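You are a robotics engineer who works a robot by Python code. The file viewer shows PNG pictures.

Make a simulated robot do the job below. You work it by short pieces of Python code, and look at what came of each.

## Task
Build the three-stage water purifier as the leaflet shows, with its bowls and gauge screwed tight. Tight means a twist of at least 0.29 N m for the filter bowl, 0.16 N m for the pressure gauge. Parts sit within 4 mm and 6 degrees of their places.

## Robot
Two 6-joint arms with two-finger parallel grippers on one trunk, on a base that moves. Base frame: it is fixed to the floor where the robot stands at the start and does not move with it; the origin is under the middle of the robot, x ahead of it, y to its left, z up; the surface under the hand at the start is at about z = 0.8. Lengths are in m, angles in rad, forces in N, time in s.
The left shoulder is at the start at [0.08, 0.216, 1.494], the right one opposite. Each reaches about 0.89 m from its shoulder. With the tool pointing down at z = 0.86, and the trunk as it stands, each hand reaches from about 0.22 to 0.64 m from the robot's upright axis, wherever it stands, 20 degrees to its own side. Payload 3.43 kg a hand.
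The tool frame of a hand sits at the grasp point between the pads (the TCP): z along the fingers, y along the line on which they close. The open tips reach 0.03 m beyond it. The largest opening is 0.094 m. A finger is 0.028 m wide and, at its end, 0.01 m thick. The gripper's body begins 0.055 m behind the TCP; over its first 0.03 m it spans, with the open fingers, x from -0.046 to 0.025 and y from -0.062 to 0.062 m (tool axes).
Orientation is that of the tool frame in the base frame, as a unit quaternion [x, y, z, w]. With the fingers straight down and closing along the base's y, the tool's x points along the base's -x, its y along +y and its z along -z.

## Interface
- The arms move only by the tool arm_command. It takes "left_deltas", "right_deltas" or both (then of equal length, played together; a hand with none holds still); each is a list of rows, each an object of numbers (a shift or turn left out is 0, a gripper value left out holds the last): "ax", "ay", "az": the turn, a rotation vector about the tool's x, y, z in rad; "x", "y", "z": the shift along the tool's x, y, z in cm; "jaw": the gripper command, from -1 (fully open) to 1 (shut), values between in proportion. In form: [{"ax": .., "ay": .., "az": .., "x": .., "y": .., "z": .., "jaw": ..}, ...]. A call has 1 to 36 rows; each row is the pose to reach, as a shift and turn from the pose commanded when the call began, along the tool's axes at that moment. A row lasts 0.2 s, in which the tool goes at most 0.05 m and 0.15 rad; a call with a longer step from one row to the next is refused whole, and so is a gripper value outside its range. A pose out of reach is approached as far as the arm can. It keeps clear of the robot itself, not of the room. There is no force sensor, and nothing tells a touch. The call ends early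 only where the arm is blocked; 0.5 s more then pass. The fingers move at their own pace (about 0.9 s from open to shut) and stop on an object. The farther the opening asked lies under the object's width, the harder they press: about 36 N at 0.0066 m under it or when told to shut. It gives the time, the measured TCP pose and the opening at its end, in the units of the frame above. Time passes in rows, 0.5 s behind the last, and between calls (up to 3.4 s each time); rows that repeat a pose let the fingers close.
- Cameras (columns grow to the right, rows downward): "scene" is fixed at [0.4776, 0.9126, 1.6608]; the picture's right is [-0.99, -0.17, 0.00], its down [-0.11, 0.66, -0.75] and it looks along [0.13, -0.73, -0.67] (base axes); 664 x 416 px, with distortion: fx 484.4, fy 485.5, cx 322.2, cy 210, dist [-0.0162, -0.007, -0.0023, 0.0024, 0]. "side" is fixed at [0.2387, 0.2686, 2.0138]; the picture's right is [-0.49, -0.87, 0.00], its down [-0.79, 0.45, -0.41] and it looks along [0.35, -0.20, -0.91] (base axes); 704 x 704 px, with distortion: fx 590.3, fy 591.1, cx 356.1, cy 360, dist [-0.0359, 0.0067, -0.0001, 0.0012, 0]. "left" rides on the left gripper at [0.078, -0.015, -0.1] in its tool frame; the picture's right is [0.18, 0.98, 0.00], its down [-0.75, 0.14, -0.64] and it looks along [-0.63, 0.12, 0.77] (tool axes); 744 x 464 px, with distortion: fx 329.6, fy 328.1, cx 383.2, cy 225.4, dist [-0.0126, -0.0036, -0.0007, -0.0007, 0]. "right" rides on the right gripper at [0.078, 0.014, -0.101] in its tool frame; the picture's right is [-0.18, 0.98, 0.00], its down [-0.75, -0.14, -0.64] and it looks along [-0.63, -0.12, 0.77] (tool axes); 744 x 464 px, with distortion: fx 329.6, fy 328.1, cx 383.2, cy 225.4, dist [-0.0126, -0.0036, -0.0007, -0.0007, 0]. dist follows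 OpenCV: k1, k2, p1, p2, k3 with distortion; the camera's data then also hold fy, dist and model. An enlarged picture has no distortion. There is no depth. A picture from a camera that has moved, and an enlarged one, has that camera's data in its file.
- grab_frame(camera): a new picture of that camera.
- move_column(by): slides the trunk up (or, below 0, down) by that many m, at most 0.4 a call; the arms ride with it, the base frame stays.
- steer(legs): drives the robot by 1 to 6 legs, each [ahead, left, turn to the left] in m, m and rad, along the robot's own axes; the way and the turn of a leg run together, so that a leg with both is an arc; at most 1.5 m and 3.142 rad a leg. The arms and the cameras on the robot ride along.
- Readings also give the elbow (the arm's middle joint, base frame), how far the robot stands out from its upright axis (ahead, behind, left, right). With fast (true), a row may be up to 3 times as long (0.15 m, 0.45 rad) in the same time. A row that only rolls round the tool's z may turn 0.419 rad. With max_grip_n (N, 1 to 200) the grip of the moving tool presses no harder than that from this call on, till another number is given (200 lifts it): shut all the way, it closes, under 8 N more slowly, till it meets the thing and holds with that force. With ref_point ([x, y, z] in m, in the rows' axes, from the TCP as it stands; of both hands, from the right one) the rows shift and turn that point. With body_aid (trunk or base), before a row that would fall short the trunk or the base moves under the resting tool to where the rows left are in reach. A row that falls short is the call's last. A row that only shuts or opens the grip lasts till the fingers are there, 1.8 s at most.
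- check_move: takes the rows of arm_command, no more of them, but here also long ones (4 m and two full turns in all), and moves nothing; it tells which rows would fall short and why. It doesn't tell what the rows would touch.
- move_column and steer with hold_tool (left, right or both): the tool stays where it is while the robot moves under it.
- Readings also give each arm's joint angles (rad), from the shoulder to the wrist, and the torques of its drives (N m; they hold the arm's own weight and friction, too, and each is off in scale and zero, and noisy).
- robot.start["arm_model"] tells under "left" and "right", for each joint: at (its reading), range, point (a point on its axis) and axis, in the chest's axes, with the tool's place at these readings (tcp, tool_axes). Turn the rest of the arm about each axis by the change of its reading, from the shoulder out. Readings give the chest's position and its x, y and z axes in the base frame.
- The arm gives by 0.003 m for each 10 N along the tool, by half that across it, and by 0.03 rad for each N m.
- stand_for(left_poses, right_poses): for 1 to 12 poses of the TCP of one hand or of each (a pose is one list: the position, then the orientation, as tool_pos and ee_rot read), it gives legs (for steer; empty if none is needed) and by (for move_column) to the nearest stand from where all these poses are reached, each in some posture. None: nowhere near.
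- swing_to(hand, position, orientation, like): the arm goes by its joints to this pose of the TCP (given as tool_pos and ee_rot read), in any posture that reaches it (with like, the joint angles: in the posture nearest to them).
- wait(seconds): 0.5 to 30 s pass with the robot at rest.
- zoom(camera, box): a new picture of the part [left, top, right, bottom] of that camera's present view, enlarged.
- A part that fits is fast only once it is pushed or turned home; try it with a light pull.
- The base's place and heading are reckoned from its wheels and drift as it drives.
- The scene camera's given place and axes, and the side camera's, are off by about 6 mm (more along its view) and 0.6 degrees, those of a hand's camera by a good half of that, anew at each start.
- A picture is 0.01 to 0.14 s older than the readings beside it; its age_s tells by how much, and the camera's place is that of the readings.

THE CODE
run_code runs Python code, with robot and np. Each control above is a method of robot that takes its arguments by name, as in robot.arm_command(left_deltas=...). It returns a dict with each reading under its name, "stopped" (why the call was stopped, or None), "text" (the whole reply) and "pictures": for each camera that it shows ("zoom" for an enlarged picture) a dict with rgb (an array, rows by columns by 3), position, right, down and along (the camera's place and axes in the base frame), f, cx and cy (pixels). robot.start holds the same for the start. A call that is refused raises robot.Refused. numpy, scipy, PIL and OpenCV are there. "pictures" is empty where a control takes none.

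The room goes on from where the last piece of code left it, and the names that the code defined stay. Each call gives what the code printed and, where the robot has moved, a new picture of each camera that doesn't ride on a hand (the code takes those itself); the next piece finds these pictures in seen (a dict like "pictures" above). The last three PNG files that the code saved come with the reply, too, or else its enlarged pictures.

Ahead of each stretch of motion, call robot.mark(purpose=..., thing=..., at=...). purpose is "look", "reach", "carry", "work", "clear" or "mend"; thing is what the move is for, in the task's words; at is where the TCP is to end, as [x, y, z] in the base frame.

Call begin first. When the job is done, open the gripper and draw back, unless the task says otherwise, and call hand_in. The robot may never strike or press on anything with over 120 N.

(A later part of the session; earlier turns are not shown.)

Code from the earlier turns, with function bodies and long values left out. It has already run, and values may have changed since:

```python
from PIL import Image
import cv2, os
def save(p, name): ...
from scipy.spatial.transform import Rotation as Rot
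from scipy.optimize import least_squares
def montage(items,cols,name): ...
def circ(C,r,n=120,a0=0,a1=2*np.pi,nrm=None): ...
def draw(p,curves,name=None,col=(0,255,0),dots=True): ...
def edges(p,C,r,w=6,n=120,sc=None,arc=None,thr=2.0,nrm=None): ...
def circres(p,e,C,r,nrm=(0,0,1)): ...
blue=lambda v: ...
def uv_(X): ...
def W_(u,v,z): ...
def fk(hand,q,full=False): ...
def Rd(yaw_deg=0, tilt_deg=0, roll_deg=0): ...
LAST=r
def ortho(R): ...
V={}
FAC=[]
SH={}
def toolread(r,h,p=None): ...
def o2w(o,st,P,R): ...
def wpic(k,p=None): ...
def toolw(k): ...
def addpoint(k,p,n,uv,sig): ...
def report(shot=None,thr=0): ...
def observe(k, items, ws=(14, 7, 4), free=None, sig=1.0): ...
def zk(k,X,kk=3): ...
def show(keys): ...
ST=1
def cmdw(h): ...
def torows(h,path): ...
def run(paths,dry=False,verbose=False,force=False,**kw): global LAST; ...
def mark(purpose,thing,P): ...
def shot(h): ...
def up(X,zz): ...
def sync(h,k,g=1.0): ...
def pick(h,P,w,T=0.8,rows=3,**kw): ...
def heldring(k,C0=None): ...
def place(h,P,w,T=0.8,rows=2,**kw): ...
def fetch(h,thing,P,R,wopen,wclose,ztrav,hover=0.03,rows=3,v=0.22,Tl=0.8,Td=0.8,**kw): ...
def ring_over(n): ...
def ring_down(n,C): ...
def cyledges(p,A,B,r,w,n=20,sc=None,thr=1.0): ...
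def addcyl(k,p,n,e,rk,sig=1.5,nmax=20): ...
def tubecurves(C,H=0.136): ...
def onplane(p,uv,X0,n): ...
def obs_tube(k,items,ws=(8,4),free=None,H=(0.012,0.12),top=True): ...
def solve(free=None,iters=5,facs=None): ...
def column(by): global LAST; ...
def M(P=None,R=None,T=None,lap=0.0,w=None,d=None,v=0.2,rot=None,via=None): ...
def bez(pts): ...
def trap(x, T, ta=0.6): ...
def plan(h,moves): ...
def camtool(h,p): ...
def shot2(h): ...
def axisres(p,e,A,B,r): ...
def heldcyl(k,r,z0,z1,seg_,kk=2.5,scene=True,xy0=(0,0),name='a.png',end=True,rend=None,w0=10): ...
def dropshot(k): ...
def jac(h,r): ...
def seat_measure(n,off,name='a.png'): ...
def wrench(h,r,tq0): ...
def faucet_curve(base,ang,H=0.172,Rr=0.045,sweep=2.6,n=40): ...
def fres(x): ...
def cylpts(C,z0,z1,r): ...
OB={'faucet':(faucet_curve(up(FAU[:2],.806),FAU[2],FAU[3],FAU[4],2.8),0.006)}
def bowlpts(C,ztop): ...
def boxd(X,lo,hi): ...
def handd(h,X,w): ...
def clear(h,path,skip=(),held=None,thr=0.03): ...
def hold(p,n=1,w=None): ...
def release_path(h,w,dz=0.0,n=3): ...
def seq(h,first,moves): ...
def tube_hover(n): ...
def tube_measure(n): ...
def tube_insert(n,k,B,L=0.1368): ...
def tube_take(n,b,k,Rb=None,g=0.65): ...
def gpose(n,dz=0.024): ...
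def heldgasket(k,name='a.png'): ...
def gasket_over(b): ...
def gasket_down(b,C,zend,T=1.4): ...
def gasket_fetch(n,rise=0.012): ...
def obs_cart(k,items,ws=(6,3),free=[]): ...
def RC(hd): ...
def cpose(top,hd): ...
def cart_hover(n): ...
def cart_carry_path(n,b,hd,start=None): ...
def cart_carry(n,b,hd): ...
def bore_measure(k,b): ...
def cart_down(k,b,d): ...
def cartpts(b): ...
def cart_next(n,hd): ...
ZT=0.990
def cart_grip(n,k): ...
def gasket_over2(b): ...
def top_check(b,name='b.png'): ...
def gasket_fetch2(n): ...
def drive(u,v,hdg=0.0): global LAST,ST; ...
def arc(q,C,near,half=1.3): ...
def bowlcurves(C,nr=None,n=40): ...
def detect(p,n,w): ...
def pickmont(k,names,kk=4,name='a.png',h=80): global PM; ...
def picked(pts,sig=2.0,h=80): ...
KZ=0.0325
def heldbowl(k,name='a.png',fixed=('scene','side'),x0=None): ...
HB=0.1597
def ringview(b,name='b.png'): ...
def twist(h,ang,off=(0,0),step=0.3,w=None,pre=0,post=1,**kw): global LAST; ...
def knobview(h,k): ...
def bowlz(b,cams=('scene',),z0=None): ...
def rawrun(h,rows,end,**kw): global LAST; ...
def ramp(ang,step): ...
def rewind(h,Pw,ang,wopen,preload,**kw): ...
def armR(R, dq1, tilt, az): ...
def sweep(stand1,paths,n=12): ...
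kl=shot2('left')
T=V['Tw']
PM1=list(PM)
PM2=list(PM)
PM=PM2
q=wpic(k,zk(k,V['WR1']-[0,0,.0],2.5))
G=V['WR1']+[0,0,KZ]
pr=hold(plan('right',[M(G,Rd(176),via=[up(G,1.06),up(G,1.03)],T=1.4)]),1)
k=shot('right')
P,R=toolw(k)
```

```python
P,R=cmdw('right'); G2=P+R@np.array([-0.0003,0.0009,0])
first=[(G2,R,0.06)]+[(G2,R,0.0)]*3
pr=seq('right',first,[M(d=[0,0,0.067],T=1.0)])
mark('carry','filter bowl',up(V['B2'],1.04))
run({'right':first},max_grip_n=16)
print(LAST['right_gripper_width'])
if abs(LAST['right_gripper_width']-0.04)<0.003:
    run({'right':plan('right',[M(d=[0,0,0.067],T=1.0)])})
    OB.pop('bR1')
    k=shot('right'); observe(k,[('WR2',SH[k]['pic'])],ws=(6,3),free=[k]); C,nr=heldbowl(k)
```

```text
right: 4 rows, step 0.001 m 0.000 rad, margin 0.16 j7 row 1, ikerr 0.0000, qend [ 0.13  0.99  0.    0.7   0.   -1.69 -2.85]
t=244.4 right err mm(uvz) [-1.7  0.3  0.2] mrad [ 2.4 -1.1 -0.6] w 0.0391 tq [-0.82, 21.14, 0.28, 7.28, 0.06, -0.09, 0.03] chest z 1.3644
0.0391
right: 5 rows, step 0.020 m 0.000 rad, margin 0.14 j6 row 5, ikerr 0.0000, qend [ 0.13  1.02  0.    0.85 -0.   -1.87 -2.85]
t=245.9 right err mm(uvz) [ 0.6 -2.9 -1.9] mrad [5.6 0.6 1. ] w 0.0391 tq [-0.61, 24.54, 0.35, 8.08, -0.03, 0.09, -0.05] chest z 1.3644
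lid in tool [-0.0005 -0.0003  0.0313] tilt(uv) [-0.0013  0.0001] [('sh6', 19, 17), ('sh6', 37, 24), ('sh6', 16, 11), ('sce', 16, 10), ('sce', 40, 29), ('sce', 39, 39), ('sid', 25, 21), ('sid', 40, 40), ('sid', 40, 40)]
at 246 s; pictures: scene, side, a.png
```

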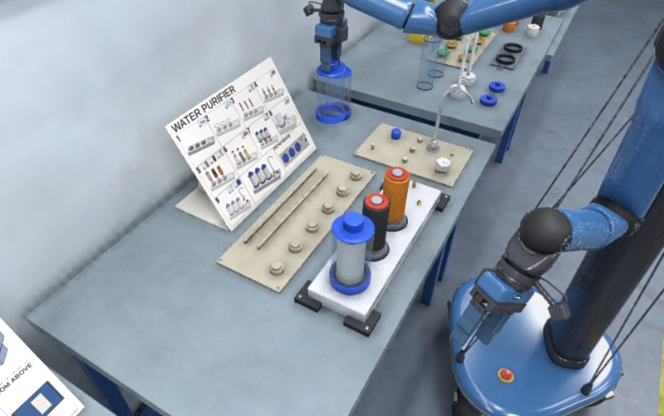

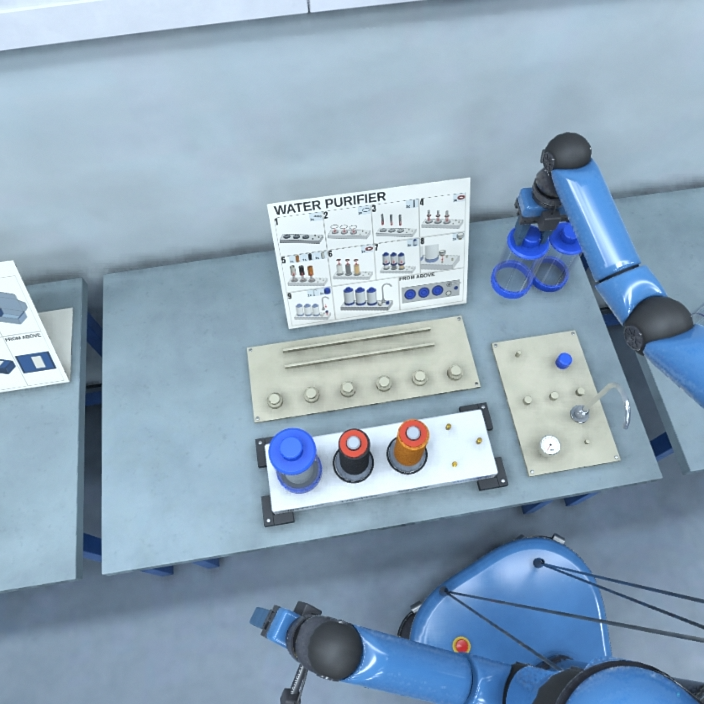

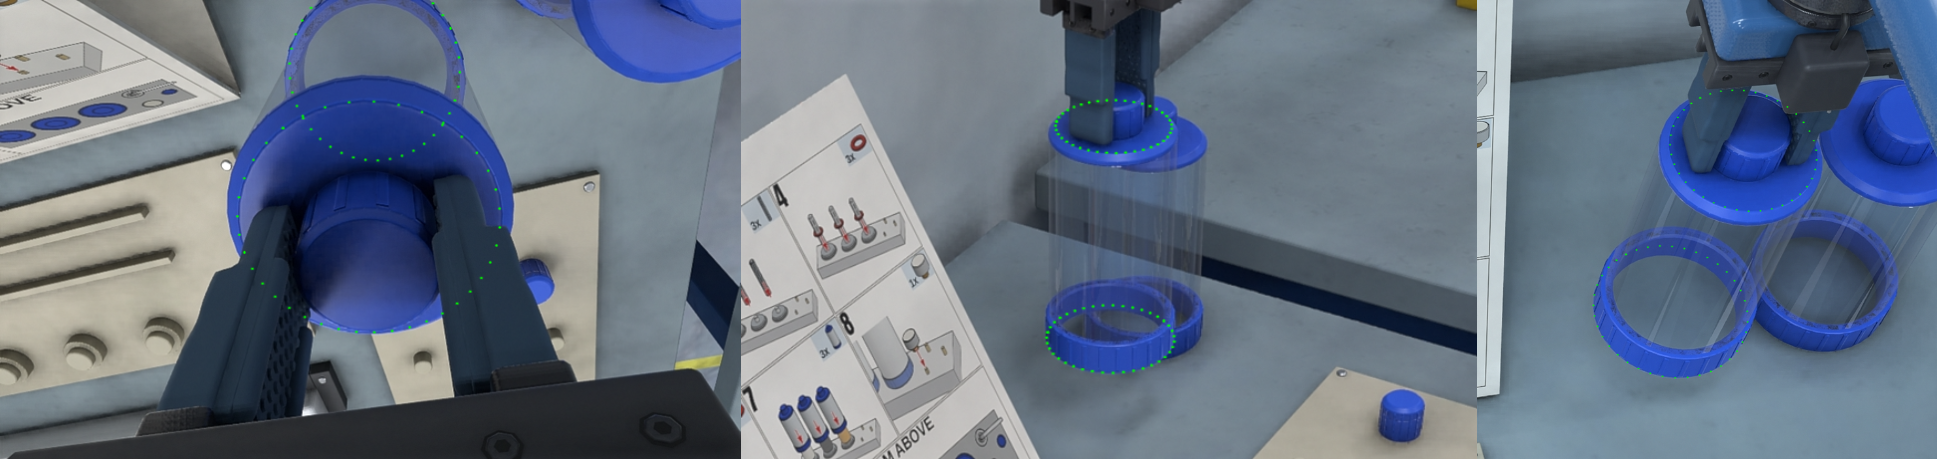

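```python
column(0.14)
def shoulder(h):
    Rc=ortho(np.array(LAST['chest axes']).T); Pc=np.array(LAST['chest position']); J=fk(h,np.array(LAST[h+'_joint angles']),True)[2]@Rc.T+Pc
    return o2w(V['odo%d'%ST],ST,J[0],np.eye(3))[0]
def arcvia(S,A,B):
    a=(A-S)[:2]; b=(B-S)[:2]; ang=np.arctan2(a[0]*b[1]-a[1]*b[0],a@b); kk=4/3*np.tan(ang/4)
    pa=np.array([-a[1],a[0]]); pb=np.array([-b[1],b[0]])
    return [np.r_[A[:2]+kk*pa,A[2]*2/3+B[2]/3],np.r_[B[:2]-kk*pb,A[2]/3+B[2]*2/3]]
S=shoulder('right'); print(uv_(S))
P,R=cmdw('right'); H=up(V['B2'],ZT+0.013+HB+0.0313)
pr=hold(plan('right',[M(H,Rd(226),via=arcvia(S,P,H),v=0.22)]),1)
run({'right':pr},dry=True); clear('right',pr,held=((0,0,0.0313),0.045,-HB,0.02),thr=0.08)
```

```text
left err mm [-2.4  0.8 -3.9]
right err mm [ 0.3 -2.2 -2. ]
t 248.2 chest [-0.0331, -0.0958, 1.5029] [-0.835, 0.005] None
[0.2748 0.1438 1.6049]
right: 17 rows, step 0.043 m 0.067 rad, margin 0.08 j6 row 14, ikerr 0.0000, qend [-0.75  0.96  0.    0.97 -0.   -1.92 -2.83]
CHECK every row is in reach
clear right M2/held 14mm@16; M1/held 20mm@16; M3/held 32mm@14; bR2/held 61mm@1; leaflet/held 73mm@3
at 248 s; pictures: scene, side
```

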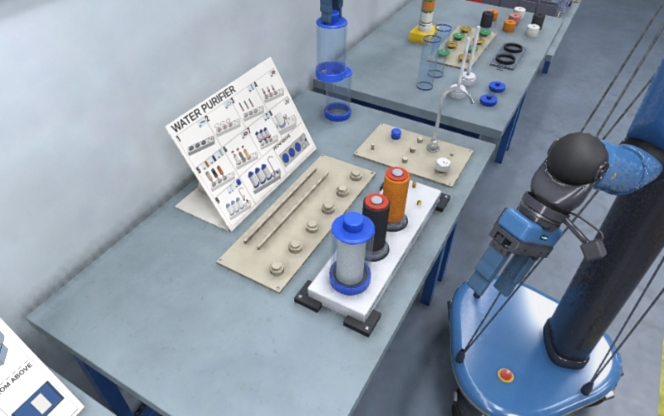

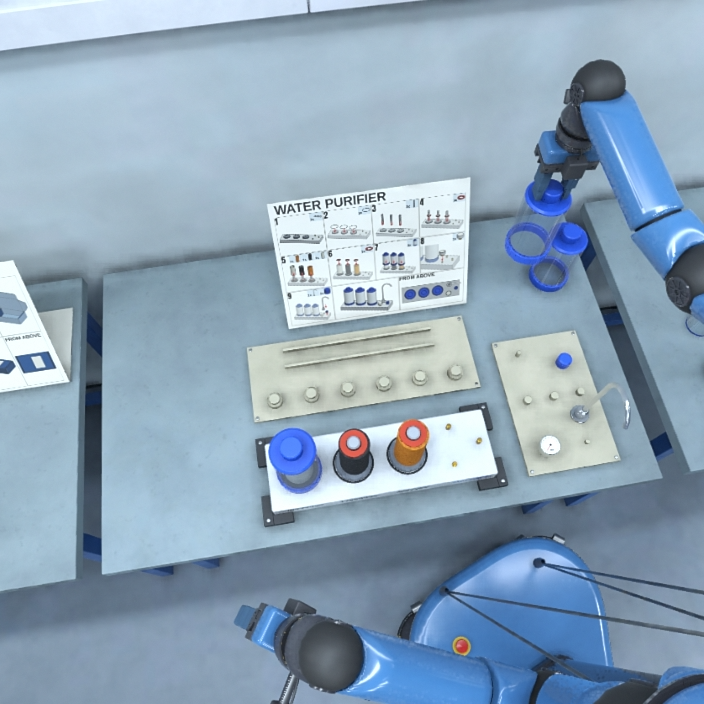

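```python
run({'right':pr})
k=shot('right'); save(SH[k]['pic'],'b.png')
C,nr=heldbowl(k)
Bt=C-nr*HB; print('ring bottom - B2',uv_(Bt-up(V['B2'],ZT))*1000,'lid - B2',uv_(C-V['B2'])*1000)
q=wpic(k); draw(q,[circ(V[b],0.03,30) for b in('B2','B3')]+[V[n][None] for n in('p_fau','p_cap','p_gau','c1','c2','c3','c4','t1a','t1b','t1c','t1d')],'b.png')
```

```text
right: 17 rows, step 0.043 m 0.067 rad, margin 0.08 j6 row 14, ikerr 0.0000, qend [-0.75  0.96  0.    0.97 -0.   -1.92 -2.83]
t=252.6 right err mm(uvz) [-0.5 -2.1  0.3] mrad [ 1.7 -3.4 -2.6] w 0.0391 tq [0.59, 22.69, 0.42, 8.41, -0.11, -0.11, -0.03] chest z 1.503
lid in tool [0.0015 0.0004 0.0319] tilt(uv) [-0.001  -0.0074] [('sh6', 3, 1), ('sh6', 10, 5), ('sh6', 8, 4), ('sce', 23, 21), ('sce', 40, 40), ('sce', 40, 40), ('sid', 4, 1), ('sid', 40, 40), ('sid', 40, 39)]
ring bottom - B2 [-1.0527  0.8597 12.8839] lid - B2 [ -1.2122  -0.3241 309.6758]
at 253 s; pictures: scene, side, a.png, b.png
```

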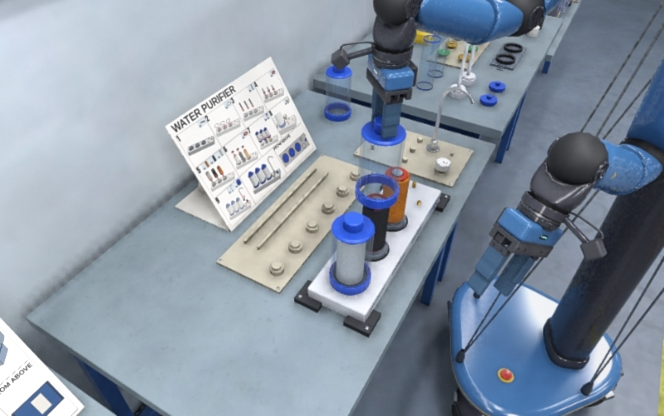

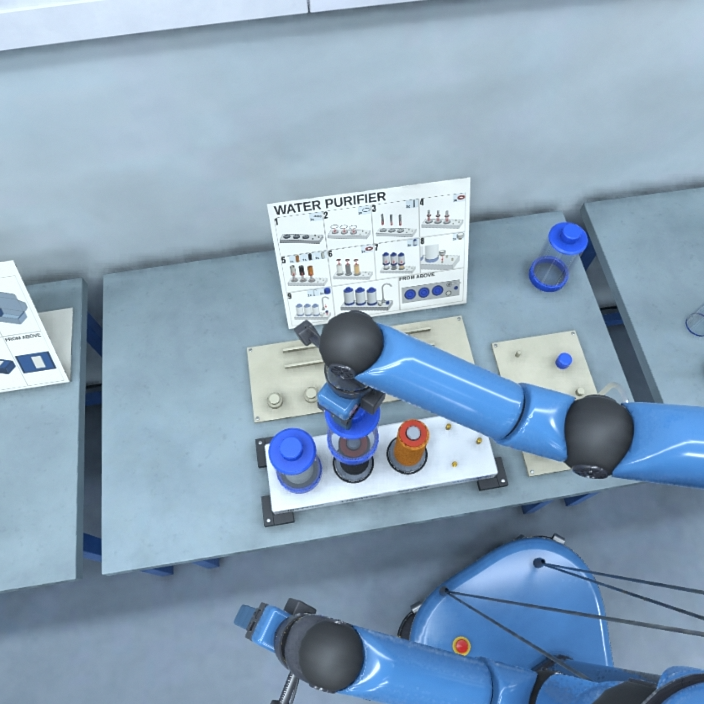

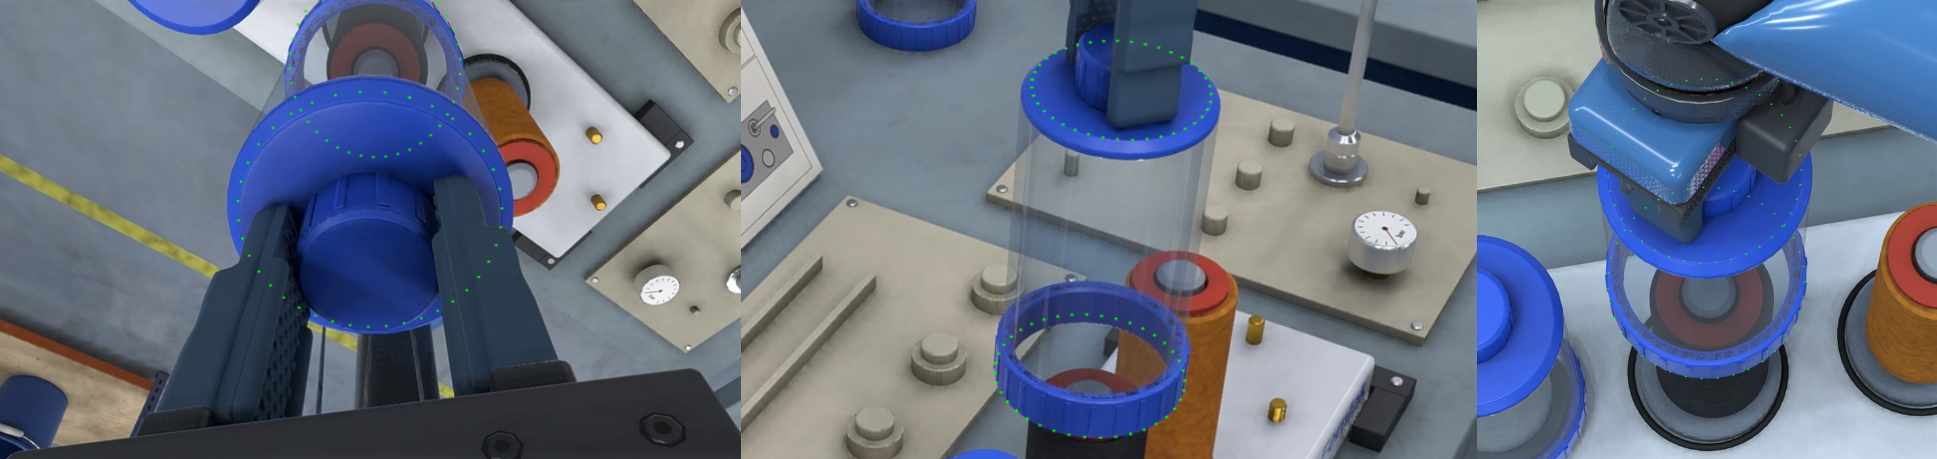

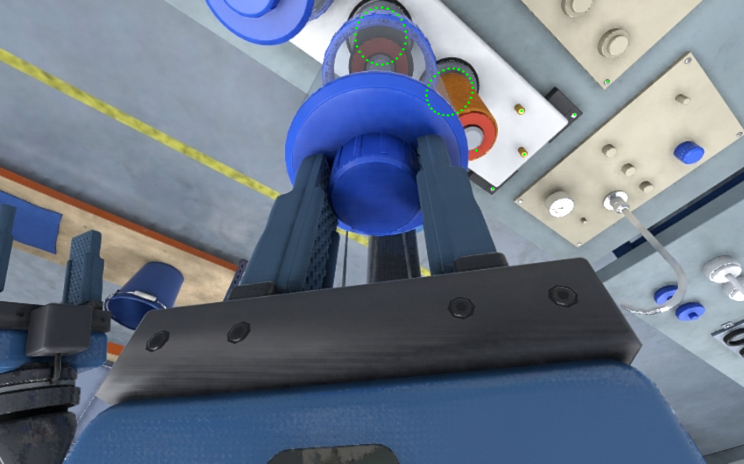

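```python
column(-0.14)
k=shot('right')
pickmont(k,['p_fau','c3','t1d','t2a'],4,'b.png')
save(SH[k]['pic'],'a.png')
```

```text
left err mm [-3.2  0.4 -2.9]
right err mm [-0.9 -3.3  1.3]
t 254.8 chest [-0.0348, -0.0951, 1.3632] [-0.695, 0.145] None
at 255 s; pictures: scene, side, b.png, a.png
```

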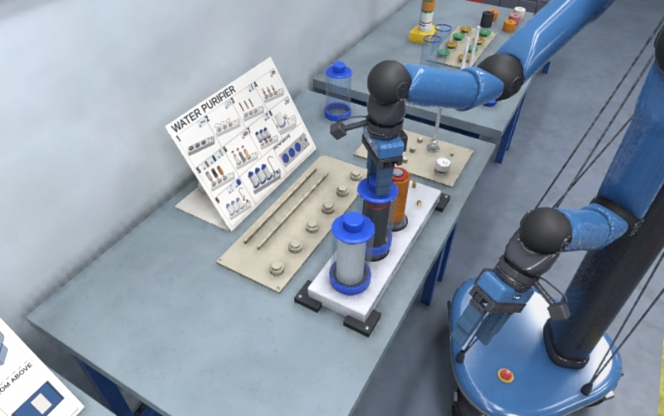

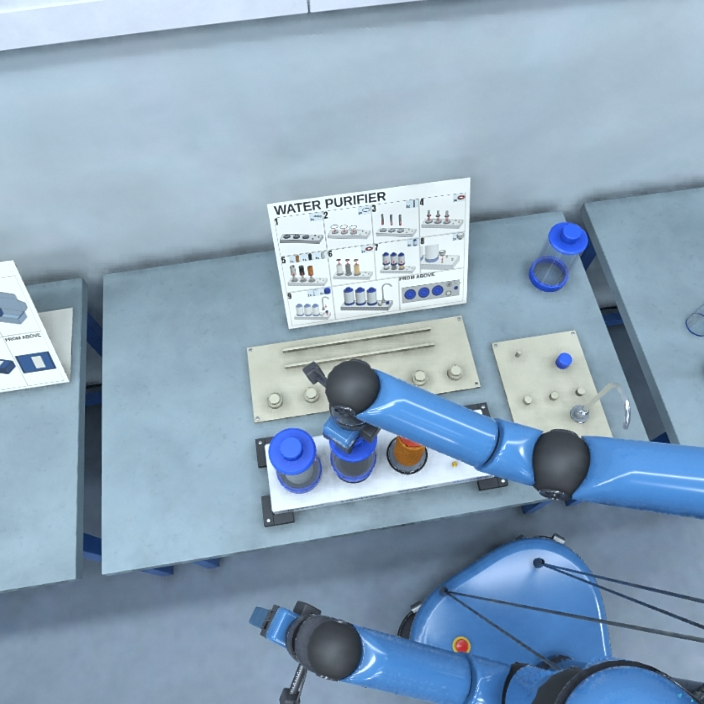

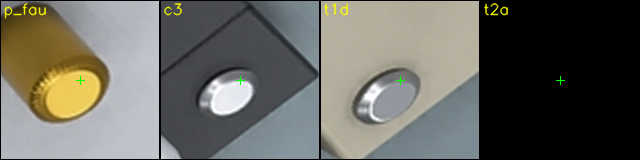

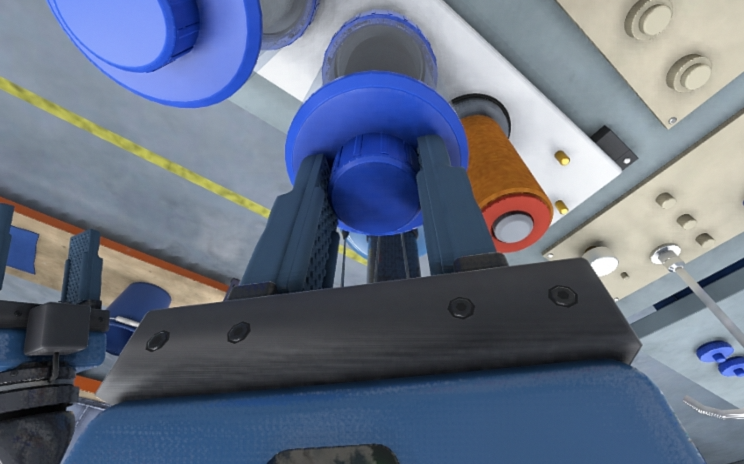

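```python
picked([(75,94),(230,96),(392,100),None],sig=2.0)
observe(k,[('B3',zk(k,V['B3'],3))],ws=(5,4),free=[k,'odo%d'%ST])
observe(k,[('GT3',zk(k,V['GT3'],3))],ws=(8,4),free=[k,'odo%d'%ST])
solve(); show([k,'odo%d'%ST]); report(k)
C,nr=heldbowl(k)
Bt=C-nr*HB; print('ring bottom - B2',uv_(Bt-V['B2'])*1000,'lid - B2',uv_(C-V['B2'])*1000)
P,R=toolw(k); print('tool',uv_(P-V['B2'])*1000,'cmd',uv_(cmdw('right')[0]-V['B2'])*1000,'rot',Rot.from_matrix(R@Rd(226).T).as_rotvec())
print(LAST['right_joint torques'],LAST['right_joint angles'])
ringview('B2')
```

```text
sh67 [-0.0002 -0.0003 -0.0005  0.0003 -0.0001 -0.0014] None
odo4 [-0.0077 -0.0003 -0.0001  0.     -0.0001 -0.0034] None
sh67/p_fau:2.0 sh67/c3:1.9 sh67/t1d:2.3 sh67/B3:0.6 sh67/GT3:0.3
lid in tool [-0.0006  0.0002  0.0304] tilt(uv) [ 0.0178 -0.0283] [('sh6', 18, 17), ('sh6', 40, 35), ('sce', 7, 3), ('sce', 9, 4), ('sce', 26, 14), ('sid', 4, 2), ('sid', 6, 2), ('sid', 38, 37)]
ring bottom - B2 [-0.9798  0.8568 12.0866] lid - B2 [  1.8646  -3.6586 171.6974]
tool [  1.3773  -3.4316 202.0593] cmd [  1.4647  -0.7924 201.3759] rot [ 0.0019 -0.0031  0.0027]
[0.05, 23.19, 0.36, 7.61, -0.08, 0.11, 0.01] [-0.754, 0.951, 0.0, 0.979, 0.0, -1.925, -2.829]
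at 255 s; pictures: a.png, b.png
```

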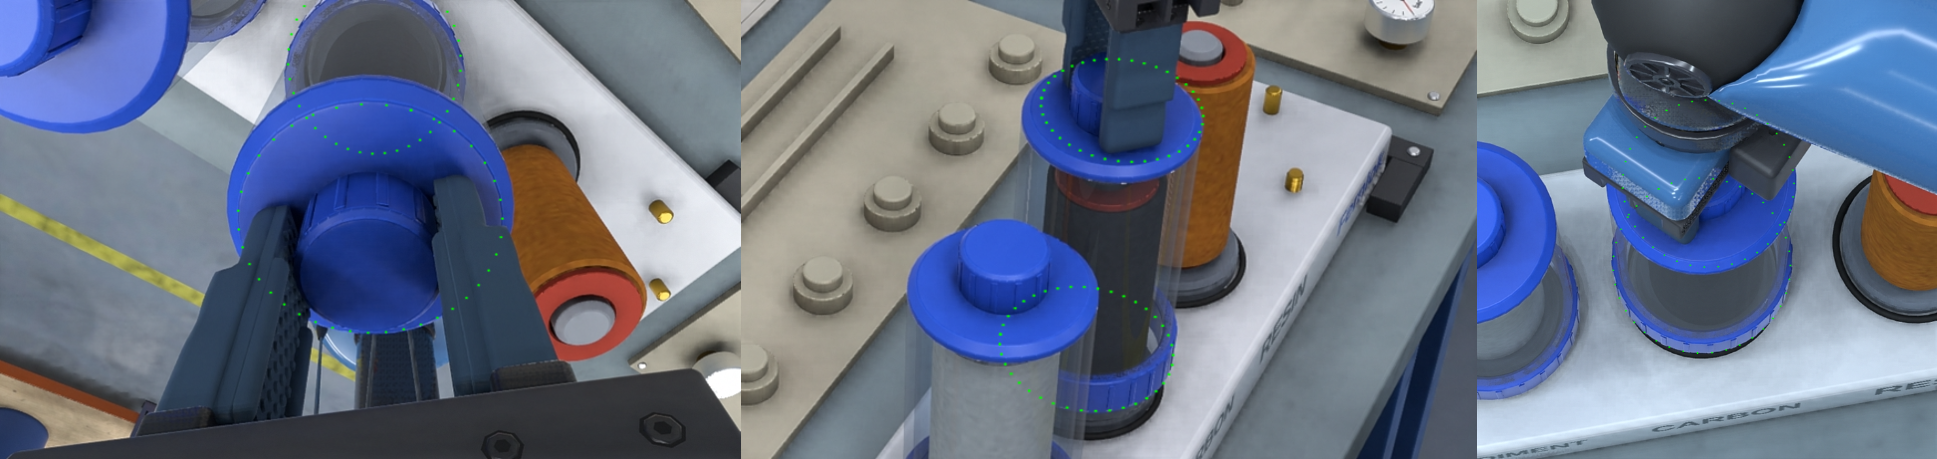

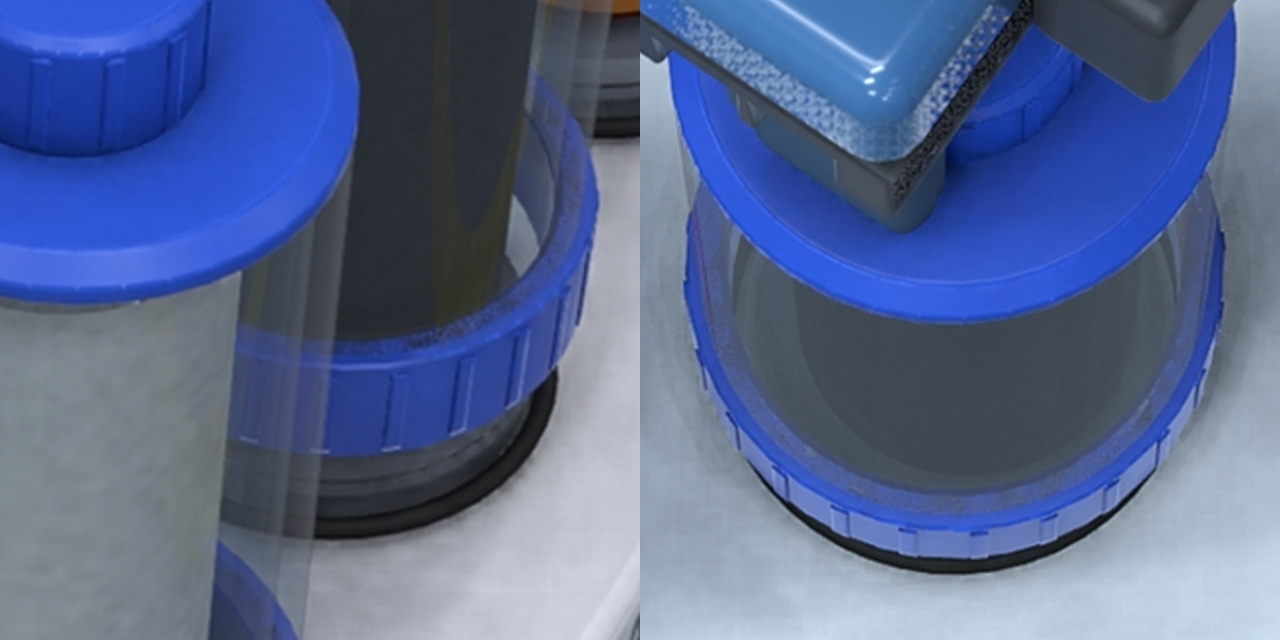

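```python
def fixedbowl(x0,name='a.png',fixed=('scene','side'),prior=0.02):
    T=V['Tw']; x=np.array(x0,float)
    pics=[wpic(c,zk(c,x[:3]-[0,0,.075],4 if c=='scene' else 6)) for c in fixed]
    for w in(12,6,3):
        nr=np.r_[x[3:],1]; nr/=np.linalg.norm(nr); E=[]
        for q in pics:
            for r,dz,near,half in((T[1],T[2],0,1.4),(T[1],T[3],1,1.4),(T[4],T[5],1,1.2)):
                c=x[:3]+nr*dz; e=edges(q,c,r,w,40,blue,arc(q,c,near,half),3,nrm=nr)
                if len(e)>1: E.append((q,e,r,dz))
        def res(y):
            nr=np.r_[y[3:],1]; nr/=np.linalg.norm(nr)
            return np.concatenate([circres(q,e,y[:3]+nr*dz,r,nr) for q,e,r,dz in E]+[y[3:]/prior])
        s=least_squares(res,x,loss='cauchy',f_scale=max(1,w/4),x_scale=.001); x=s.x
    nr=np.r_[x[3:],1]; nr/=np.linalg.norm(nr)
    print('tilt(uv)',uv_(nr)[:2],[(q['shot'][:3],len(e),int((np.abs(circres(q,e,x[:3]+nr*dz,r,nr))<1.2).sum())) for q,e,r,dz in E])
    cur=[circ(x[:3]+nr*dz,r,40,nrm=nr) for r,dz in((T[0],0),(T[4],T[5]))]
    ims=[cv2.resize(draw(q,cur),None,fx=600/q['rgb'].shape[0],fy=600/q['rgb'].shape[0]) for q in pics]
    Image.fromarray(np.concatenate([i[:599] for i in ims],1)).save(name)
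    return x[:3],nr
C,nr=fixedbowl(np.r_[V['B2']+[0,0,0.171],0,0])
Bt=C-nr*HB; print('ring bottom - B2',uv_(Bt-V['B2'])*1000,'lid - B2',uv_(C-V['B2'])*1000)
Pp,Rp=camtool('right',SH[k]['pic']); Pr,Rr=toolread(LAST,'right'); print('cam-read',uv_(Pp-Pr)*1000,Rot.from_matrix(Rp@Rr.T).as_rotvec())
for ks,fn,tag in FAC:
    if tag[0]==k and tag[1] in('p_fau','c3','t1d'): print(tag,fn(*[V[a] for a in ks]))
for s_ in ('sh62','sh63','sh64','sh65','sh67'): report(s_); show([s_])
print(uv_(V['GT3']-V['B3']))
```

```text
tilt(uv) [-0.0001 -0.0075] [('sce', 22, 22), ('sce', 40, 40), ('sce', 27, 25), ('sid', 2, 1), ('sid', 40, 40), ('sid', 38, 37)]
ring bottom - B2 [-0.8097  0.9915 10.8443] lid - B2 [ -0.8202  -0.2093 170.5398]
cam-read [ 1.644   2.2399 -0.1043] [-0.0013  0.0013 -0.0004]
('sh67', 'p_fau') [-0.179  -3.8973]
('sh67', 'c3') [ 0.7669 -3.1126]
('sh67', 't1d') [ 0.4743 -4.1541]
sh62/t1c:0.1 sh62/t1d:0.3 sh62/t2a:0.1 sh62/t1b:0.1 sh62/c3:0.5 sh62/c1:0.3 sh62/peg1:0.1 sh62/WR1:0.1 sh62/WR1:0.2 sh62/WR1:1.1 sh62/WR2:0.2 sh62/WR2:0.2 sh62/WR2:0.5
sh62 [-0.0006  0.0007 -0.0002  0.0006  0.0028  0.0039] None
sh63/c2:0.3
sh63 [ 0.0003  0.0003  0.0003 -0.0004  0.     -0.0004] None
sh64/WR1:0.1 sh64/WR1:0.2 sh64/WR1:1.2
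sh64 [ 0.0005 -0.0001 -0.     -0.0001  0.     -0.    ] None
sh65/WR2:0.1 sh65/WR2:0.1 sh65/WR2:0.6
sh65 [-0.0002 -0.0001  0.0002  0.0004 -0.0003  0.0001] None
sh67/p_fau:2.0 sh67/c3:1.9 sh67/t1d:2.3 sh67/B3:0.6 sh67/GT3:0.3
sh67 [-0.0002 -0.0003 -0.0005  0.0003 -0.0001 -0.0014] None
[-0.      0.0007  0.1332]
at 255 s; pictures: a.png
```

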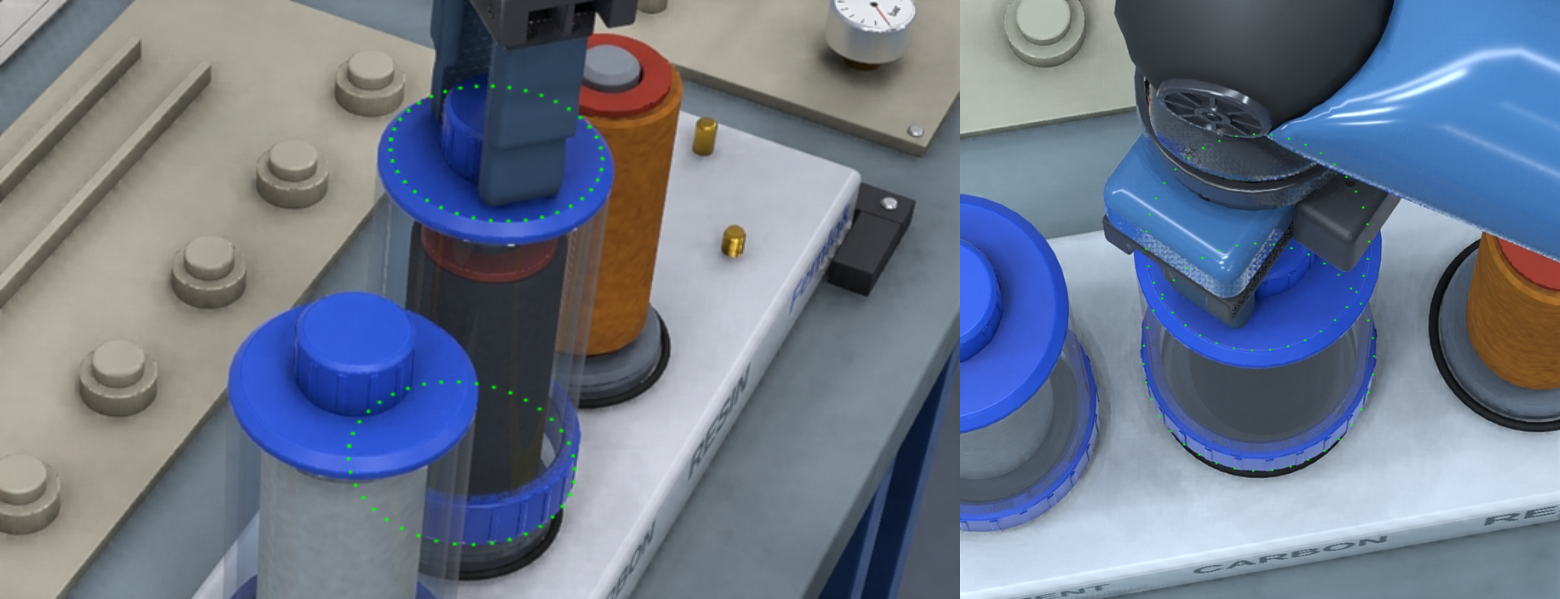

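```python
pts_old=[(75,94),(230,96),(392,100)]
old=[(p,n,uv) for (_,p,n,uv) in PM[:3]]
dropshot(k); k=shot2('right')
for (p,n,uv),pt in zip(old,pts_old): addpoint(k,p,n,uv+(np.array([pt[0]%160,pt[1]%160])-80)/2,2.0)
solve(); observe(k,[('B3',zk(k,V['B3'],3))],ws=(5,4),free=[k,'odo%d'%ST]); observe(k,[('GT3',zk(k,V['GT3'],3))],ws=(8,4),free=[k,'odo%d'%ST])
solve(); show([k,'odo%d'%ST,'sh62']); report(k)
P,R=toolw(k); print('tool',uv_(P-V['B2'])*1000,'cmd',uv_(cmdw('right')[0]-V['B2'])*1000,'rot',Rot.from_matrix(R@Rd(226).T).as_rotvec(),'lid in tool',R.T@(C-P))
```

```text
sh68 [ 0.0005  0.001  -0.0003  0.0032  0.0001 -0.0005] None
odo4 [-0.0063  0.0033 -0.0001  0.0001  0.     -0.008 ] None
sh62 [-0.0009  0.0006 -0.0003  0.0002  0.0028  0.    ] None
sh68/p_fau:0.8 sh68/c3:0.3 sh68/t1d:0.3 sh68/B3:0.3 sh68/GT3:0.9
tool [ -0.8188   0.2702 202.012 ] cmd [ -0.4028   1.2054 201.1625] rot [ 0.0038 -0.0011 -0.003 ] lid in tool [-0.0003 -0.0003  0.0317]
at 255 s; pictures: 667_zoom.png, 668_zoom.png
```

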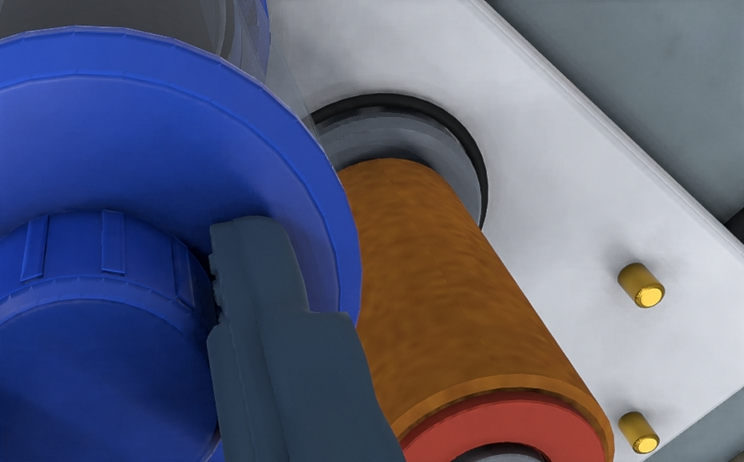

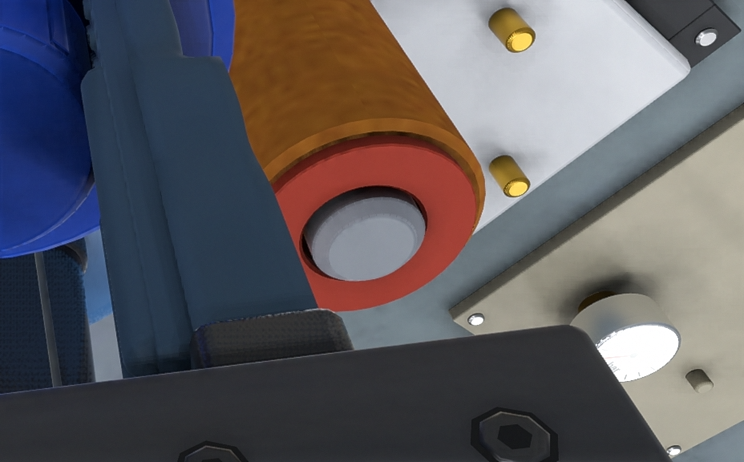

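```python
tq0=np.array(LAST['right_joint torques'])
P,R=cmdw('right')
pr=hold(plan('right',[M(d=W_(0.0008,0.0002,0),rot=-0.005*W_(1,0,0),T=0.4),M(d=[0,0,-0.017],T=1.2,lap=0.2)]),1)
run({'right':pr})
print('wrench',wrench('right',LAST,tq0))
k=shot2('right'); P,R=toolw(k); print('tool',uv_(P-V['B2'])*1000,'cmd',uv_(cmdw('right')[0]-V['B2'])*1000)
C,nr=fixedbowl(np.r_[V['B2']+[0,0,0.158],0,0])
Bt=C-nr*HB; print('ring bottom - B2',uv_(Bt-V['B2'])*1000,'lid - B2',uv_(C-V['B2'])*1000,'lid in tool',R.T@(C-P))
kv0=knobview('right',k)
```

```text
right: 8 rows, step 0.005 m 0.003 rad, margin 0.09 j6 row 2, ikerr 0.0000, qend [-0.75  0.94  0.    0.94  0.   -1.88 -2.84]
t=256.5 right err mm(uvz) [-1.3 -1.1  6.9] mrad [10.4 -9.5 -3.8] w 0.0391 tq [-0.86, 16.6, 0.31, 4.27, 0.18, -0.01, -0.02] chest z 1.3653
wrench [ -1.05   0.93 -10.31  -0.06   0.04   0.03]
tool [  1.3006   1.8408 189.5363] cmd [  0.3972   1.4054 184.1625]
tilt(uv) [0.0002 0.0003] [('sce', 23, 22), ('sce', 40, 40), ('sce', 25, 25), ('sid', 40, 40), ('sid', 39, 38)]
ring bottom - B2 [-0.2576  0.0555 -1.5923] lid - B2 [ -0.2198   0.1092 158.1077] lid in tool [-0.0004 -0.0021  0.0314]
at 257 s; pictures: scene, side, a.png
```

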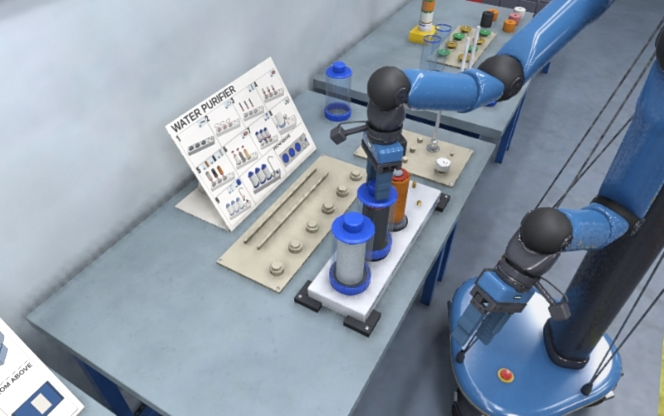

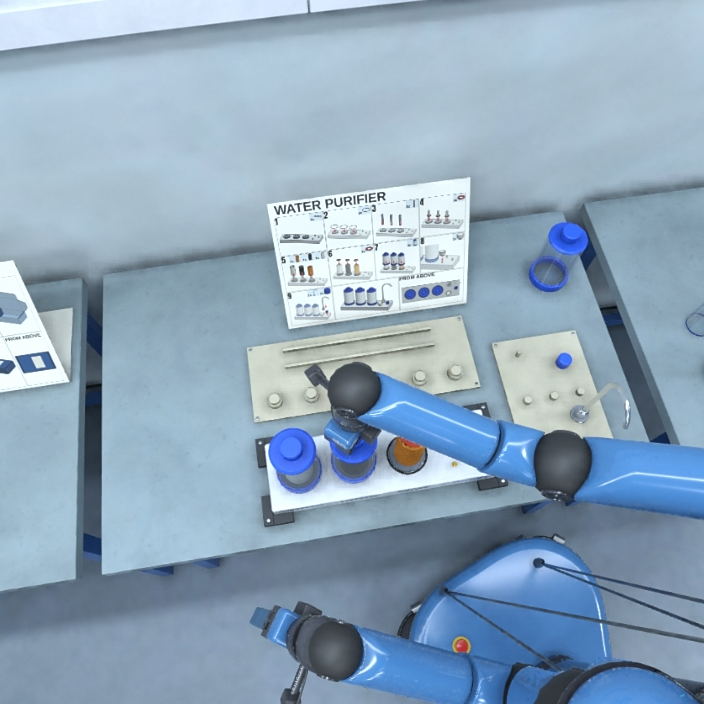

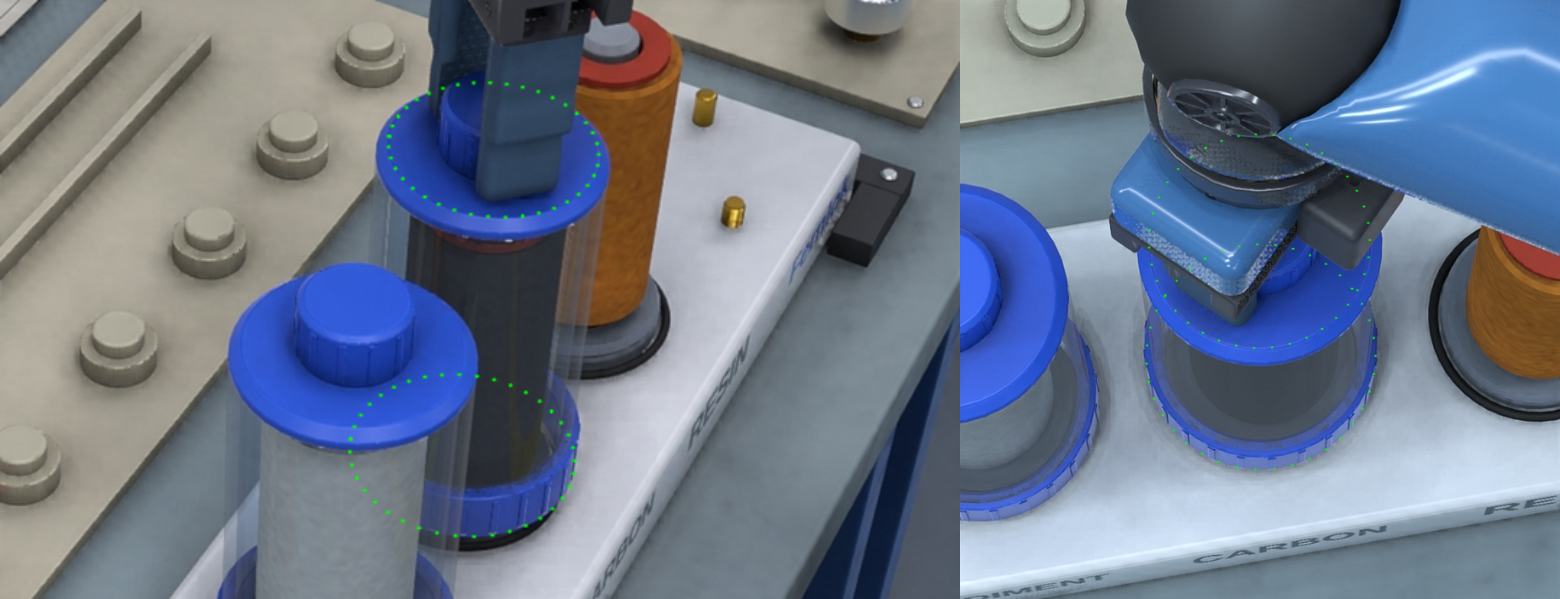

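```python
mark('work','filter bowl',up(V['B2'],1.036))
r=twist('right',5.7,off=(-0.0005,-0.0001),step=0.33)
k=shot2('right'); P,R=toolw(k); print('tool',uv_(P-V['B2'])*1000,'cmd',uv_(cmdw('right')[0]-V['B2'])*1000)
C,nr=fixedbowl(np.r_[V['B2']+[0,0,0.155],0,0])
Bt=C-nr*HB; print('ring bottom - B2',uv_(Bt-V['B2'])*1000,'lid - B2',uv_(C-V['B2'])*1000,'lid in tool',R.T@(C-P))
kv1=knobview('right',k); montage([kv0,kv1],2,'b.png')
```

```text
t=260.7 err mm [ 0.2 -1.5  2.1] mrad [ 1.7 -5.9 -4.5] w 0.0388 tq [-0.58, 19.68, 0.46, 7.02, 0.26, -0.42, 0.08] q7 2.873 None
tool [ -0.0371   0.3331 185.7282] cmd [  0.2141   1.1764 184.1637]
tilt(uv) [0.0003 0.0003] [('sce', 17, 15), ('sce', 40, 40), ('sce', 25, 25), ('sid', 11, 10), ('sid', 40, 40), ('sid', 38, 38)]
ring bottom - B2 [-0.2766  0.0807 -5.1996] lid - B2 [ -0.223    0.1227 154.5004] lid in tool [-0.     -0.0002  0.0312]
at 261 s; pictures: scene, side, a.png, b.png
```

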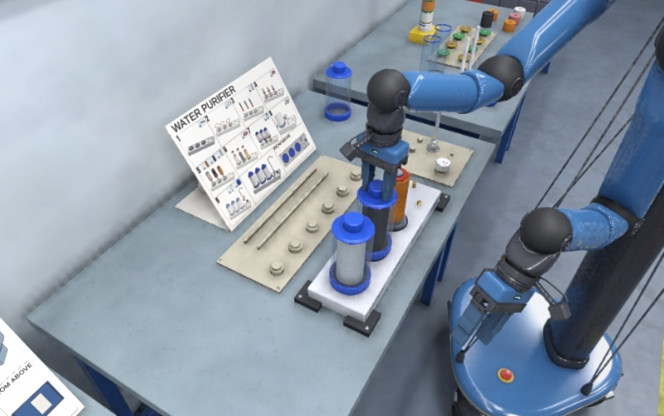

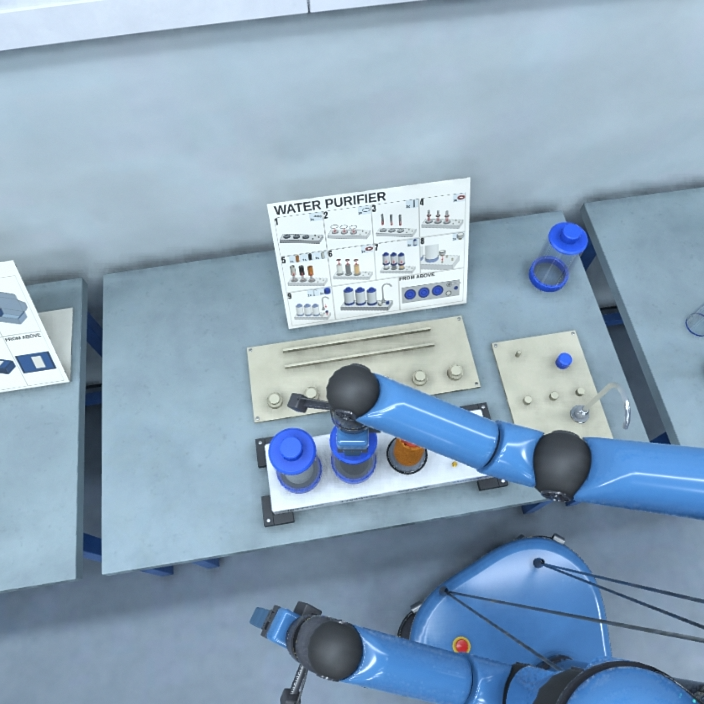

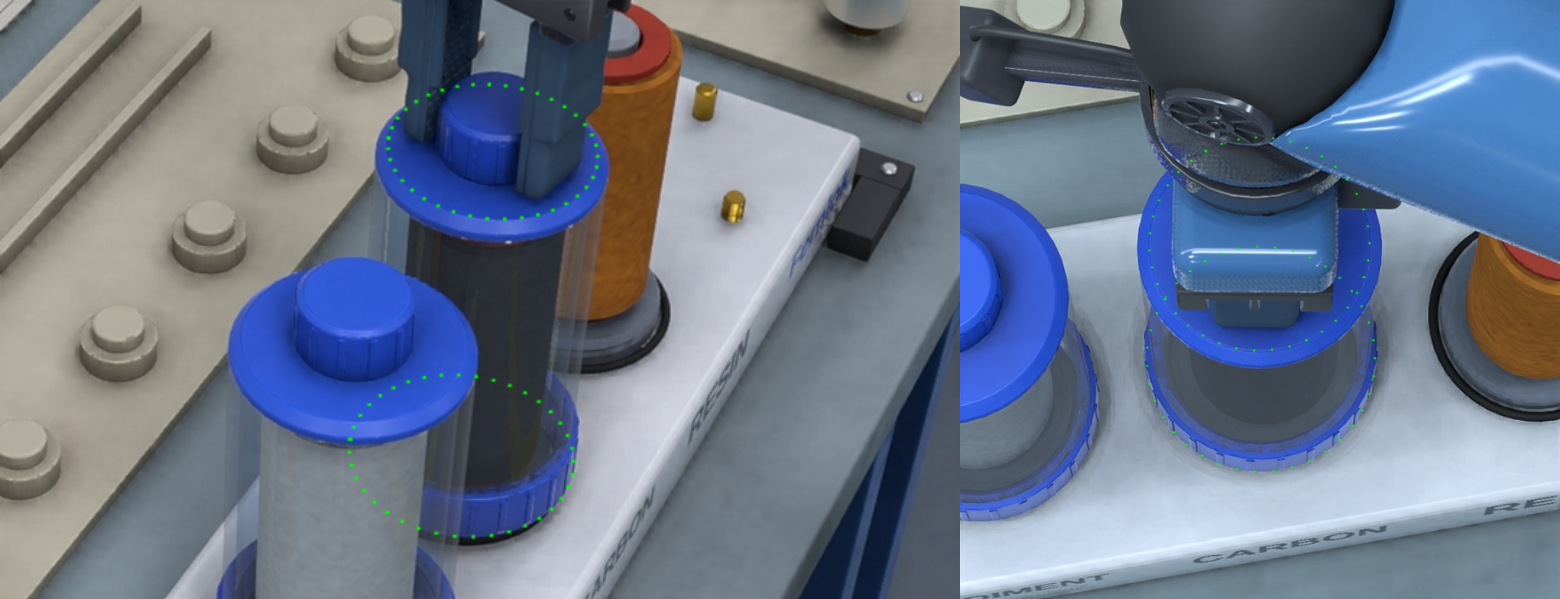

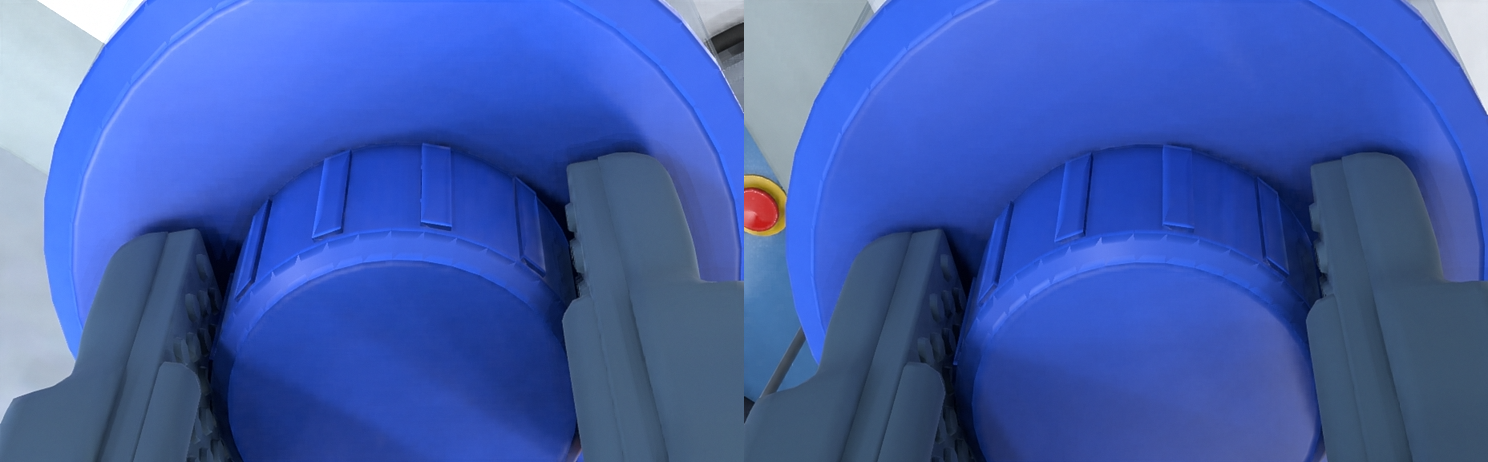

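```python
rewind('right',V['B2']+W_(0,0.0007,0.1545+0.0320),5.7,0.058,0.003)
kv0=knobview('right',shot2('right'))
r=twist('right',5.7,step=0.33)
k=shot2('right'); P,R=toolw(k); print('tool',uv_(P-V['B2'])*1000,'cmd',uv_(cmdw('right')[0]-V['B2'])*1000)
C,nr=fixedbowl(np.r_[V['B2']+[0,0,0.151],0,0])
Bt=C-nr*HB; print('ring bottom - B2',uv_(Bt-V['B2'])*1000,'lid - B2',uv_(C-V['B2'])*1000,'lid in tool',R.T@(C-P))
kv1=knobview('right',k); montage([kv0,kv1],2,'b.png')
```

```text
t=266.7 err mm [ 0.2 -1.2  3.1] mrad [ 2.8 -5.7 -5.1] w 0.0395 tq [-1.67, 20.4, 0.28, 6.48, 0.61, 0.28, -0.02] q7 -2.827 None
t=270.9 err mm [-0.7 -1.8 -1.3] mrad [ 3.  -5.  -4.3] w 0.0395 tq [-1.03, 23.89, 0.05, 7.8, 0.46, 0.56, 0.16] q7 2.873 None
tool [  1.0398  -0.4954 182.9073] cmd [ -0.0001   0.6846 183.5   ]
tilt(uv) [0.0002 0.    ] [('sce', 17, 15), ('sce', 40, 40), ('sce', 25, 25), ('sid', 14, 11), ('sid', 40, 40), ('sid', 38, 37)]
ring bottom - B2 [-0.341   0.0252 -8.6771] lid - B2 [ -0.3068   0.0255 151.0229] lid in tool [0.0013 0.0004 0.0319]
at 271 s; pictures: scene, side, a.png, b.png
```

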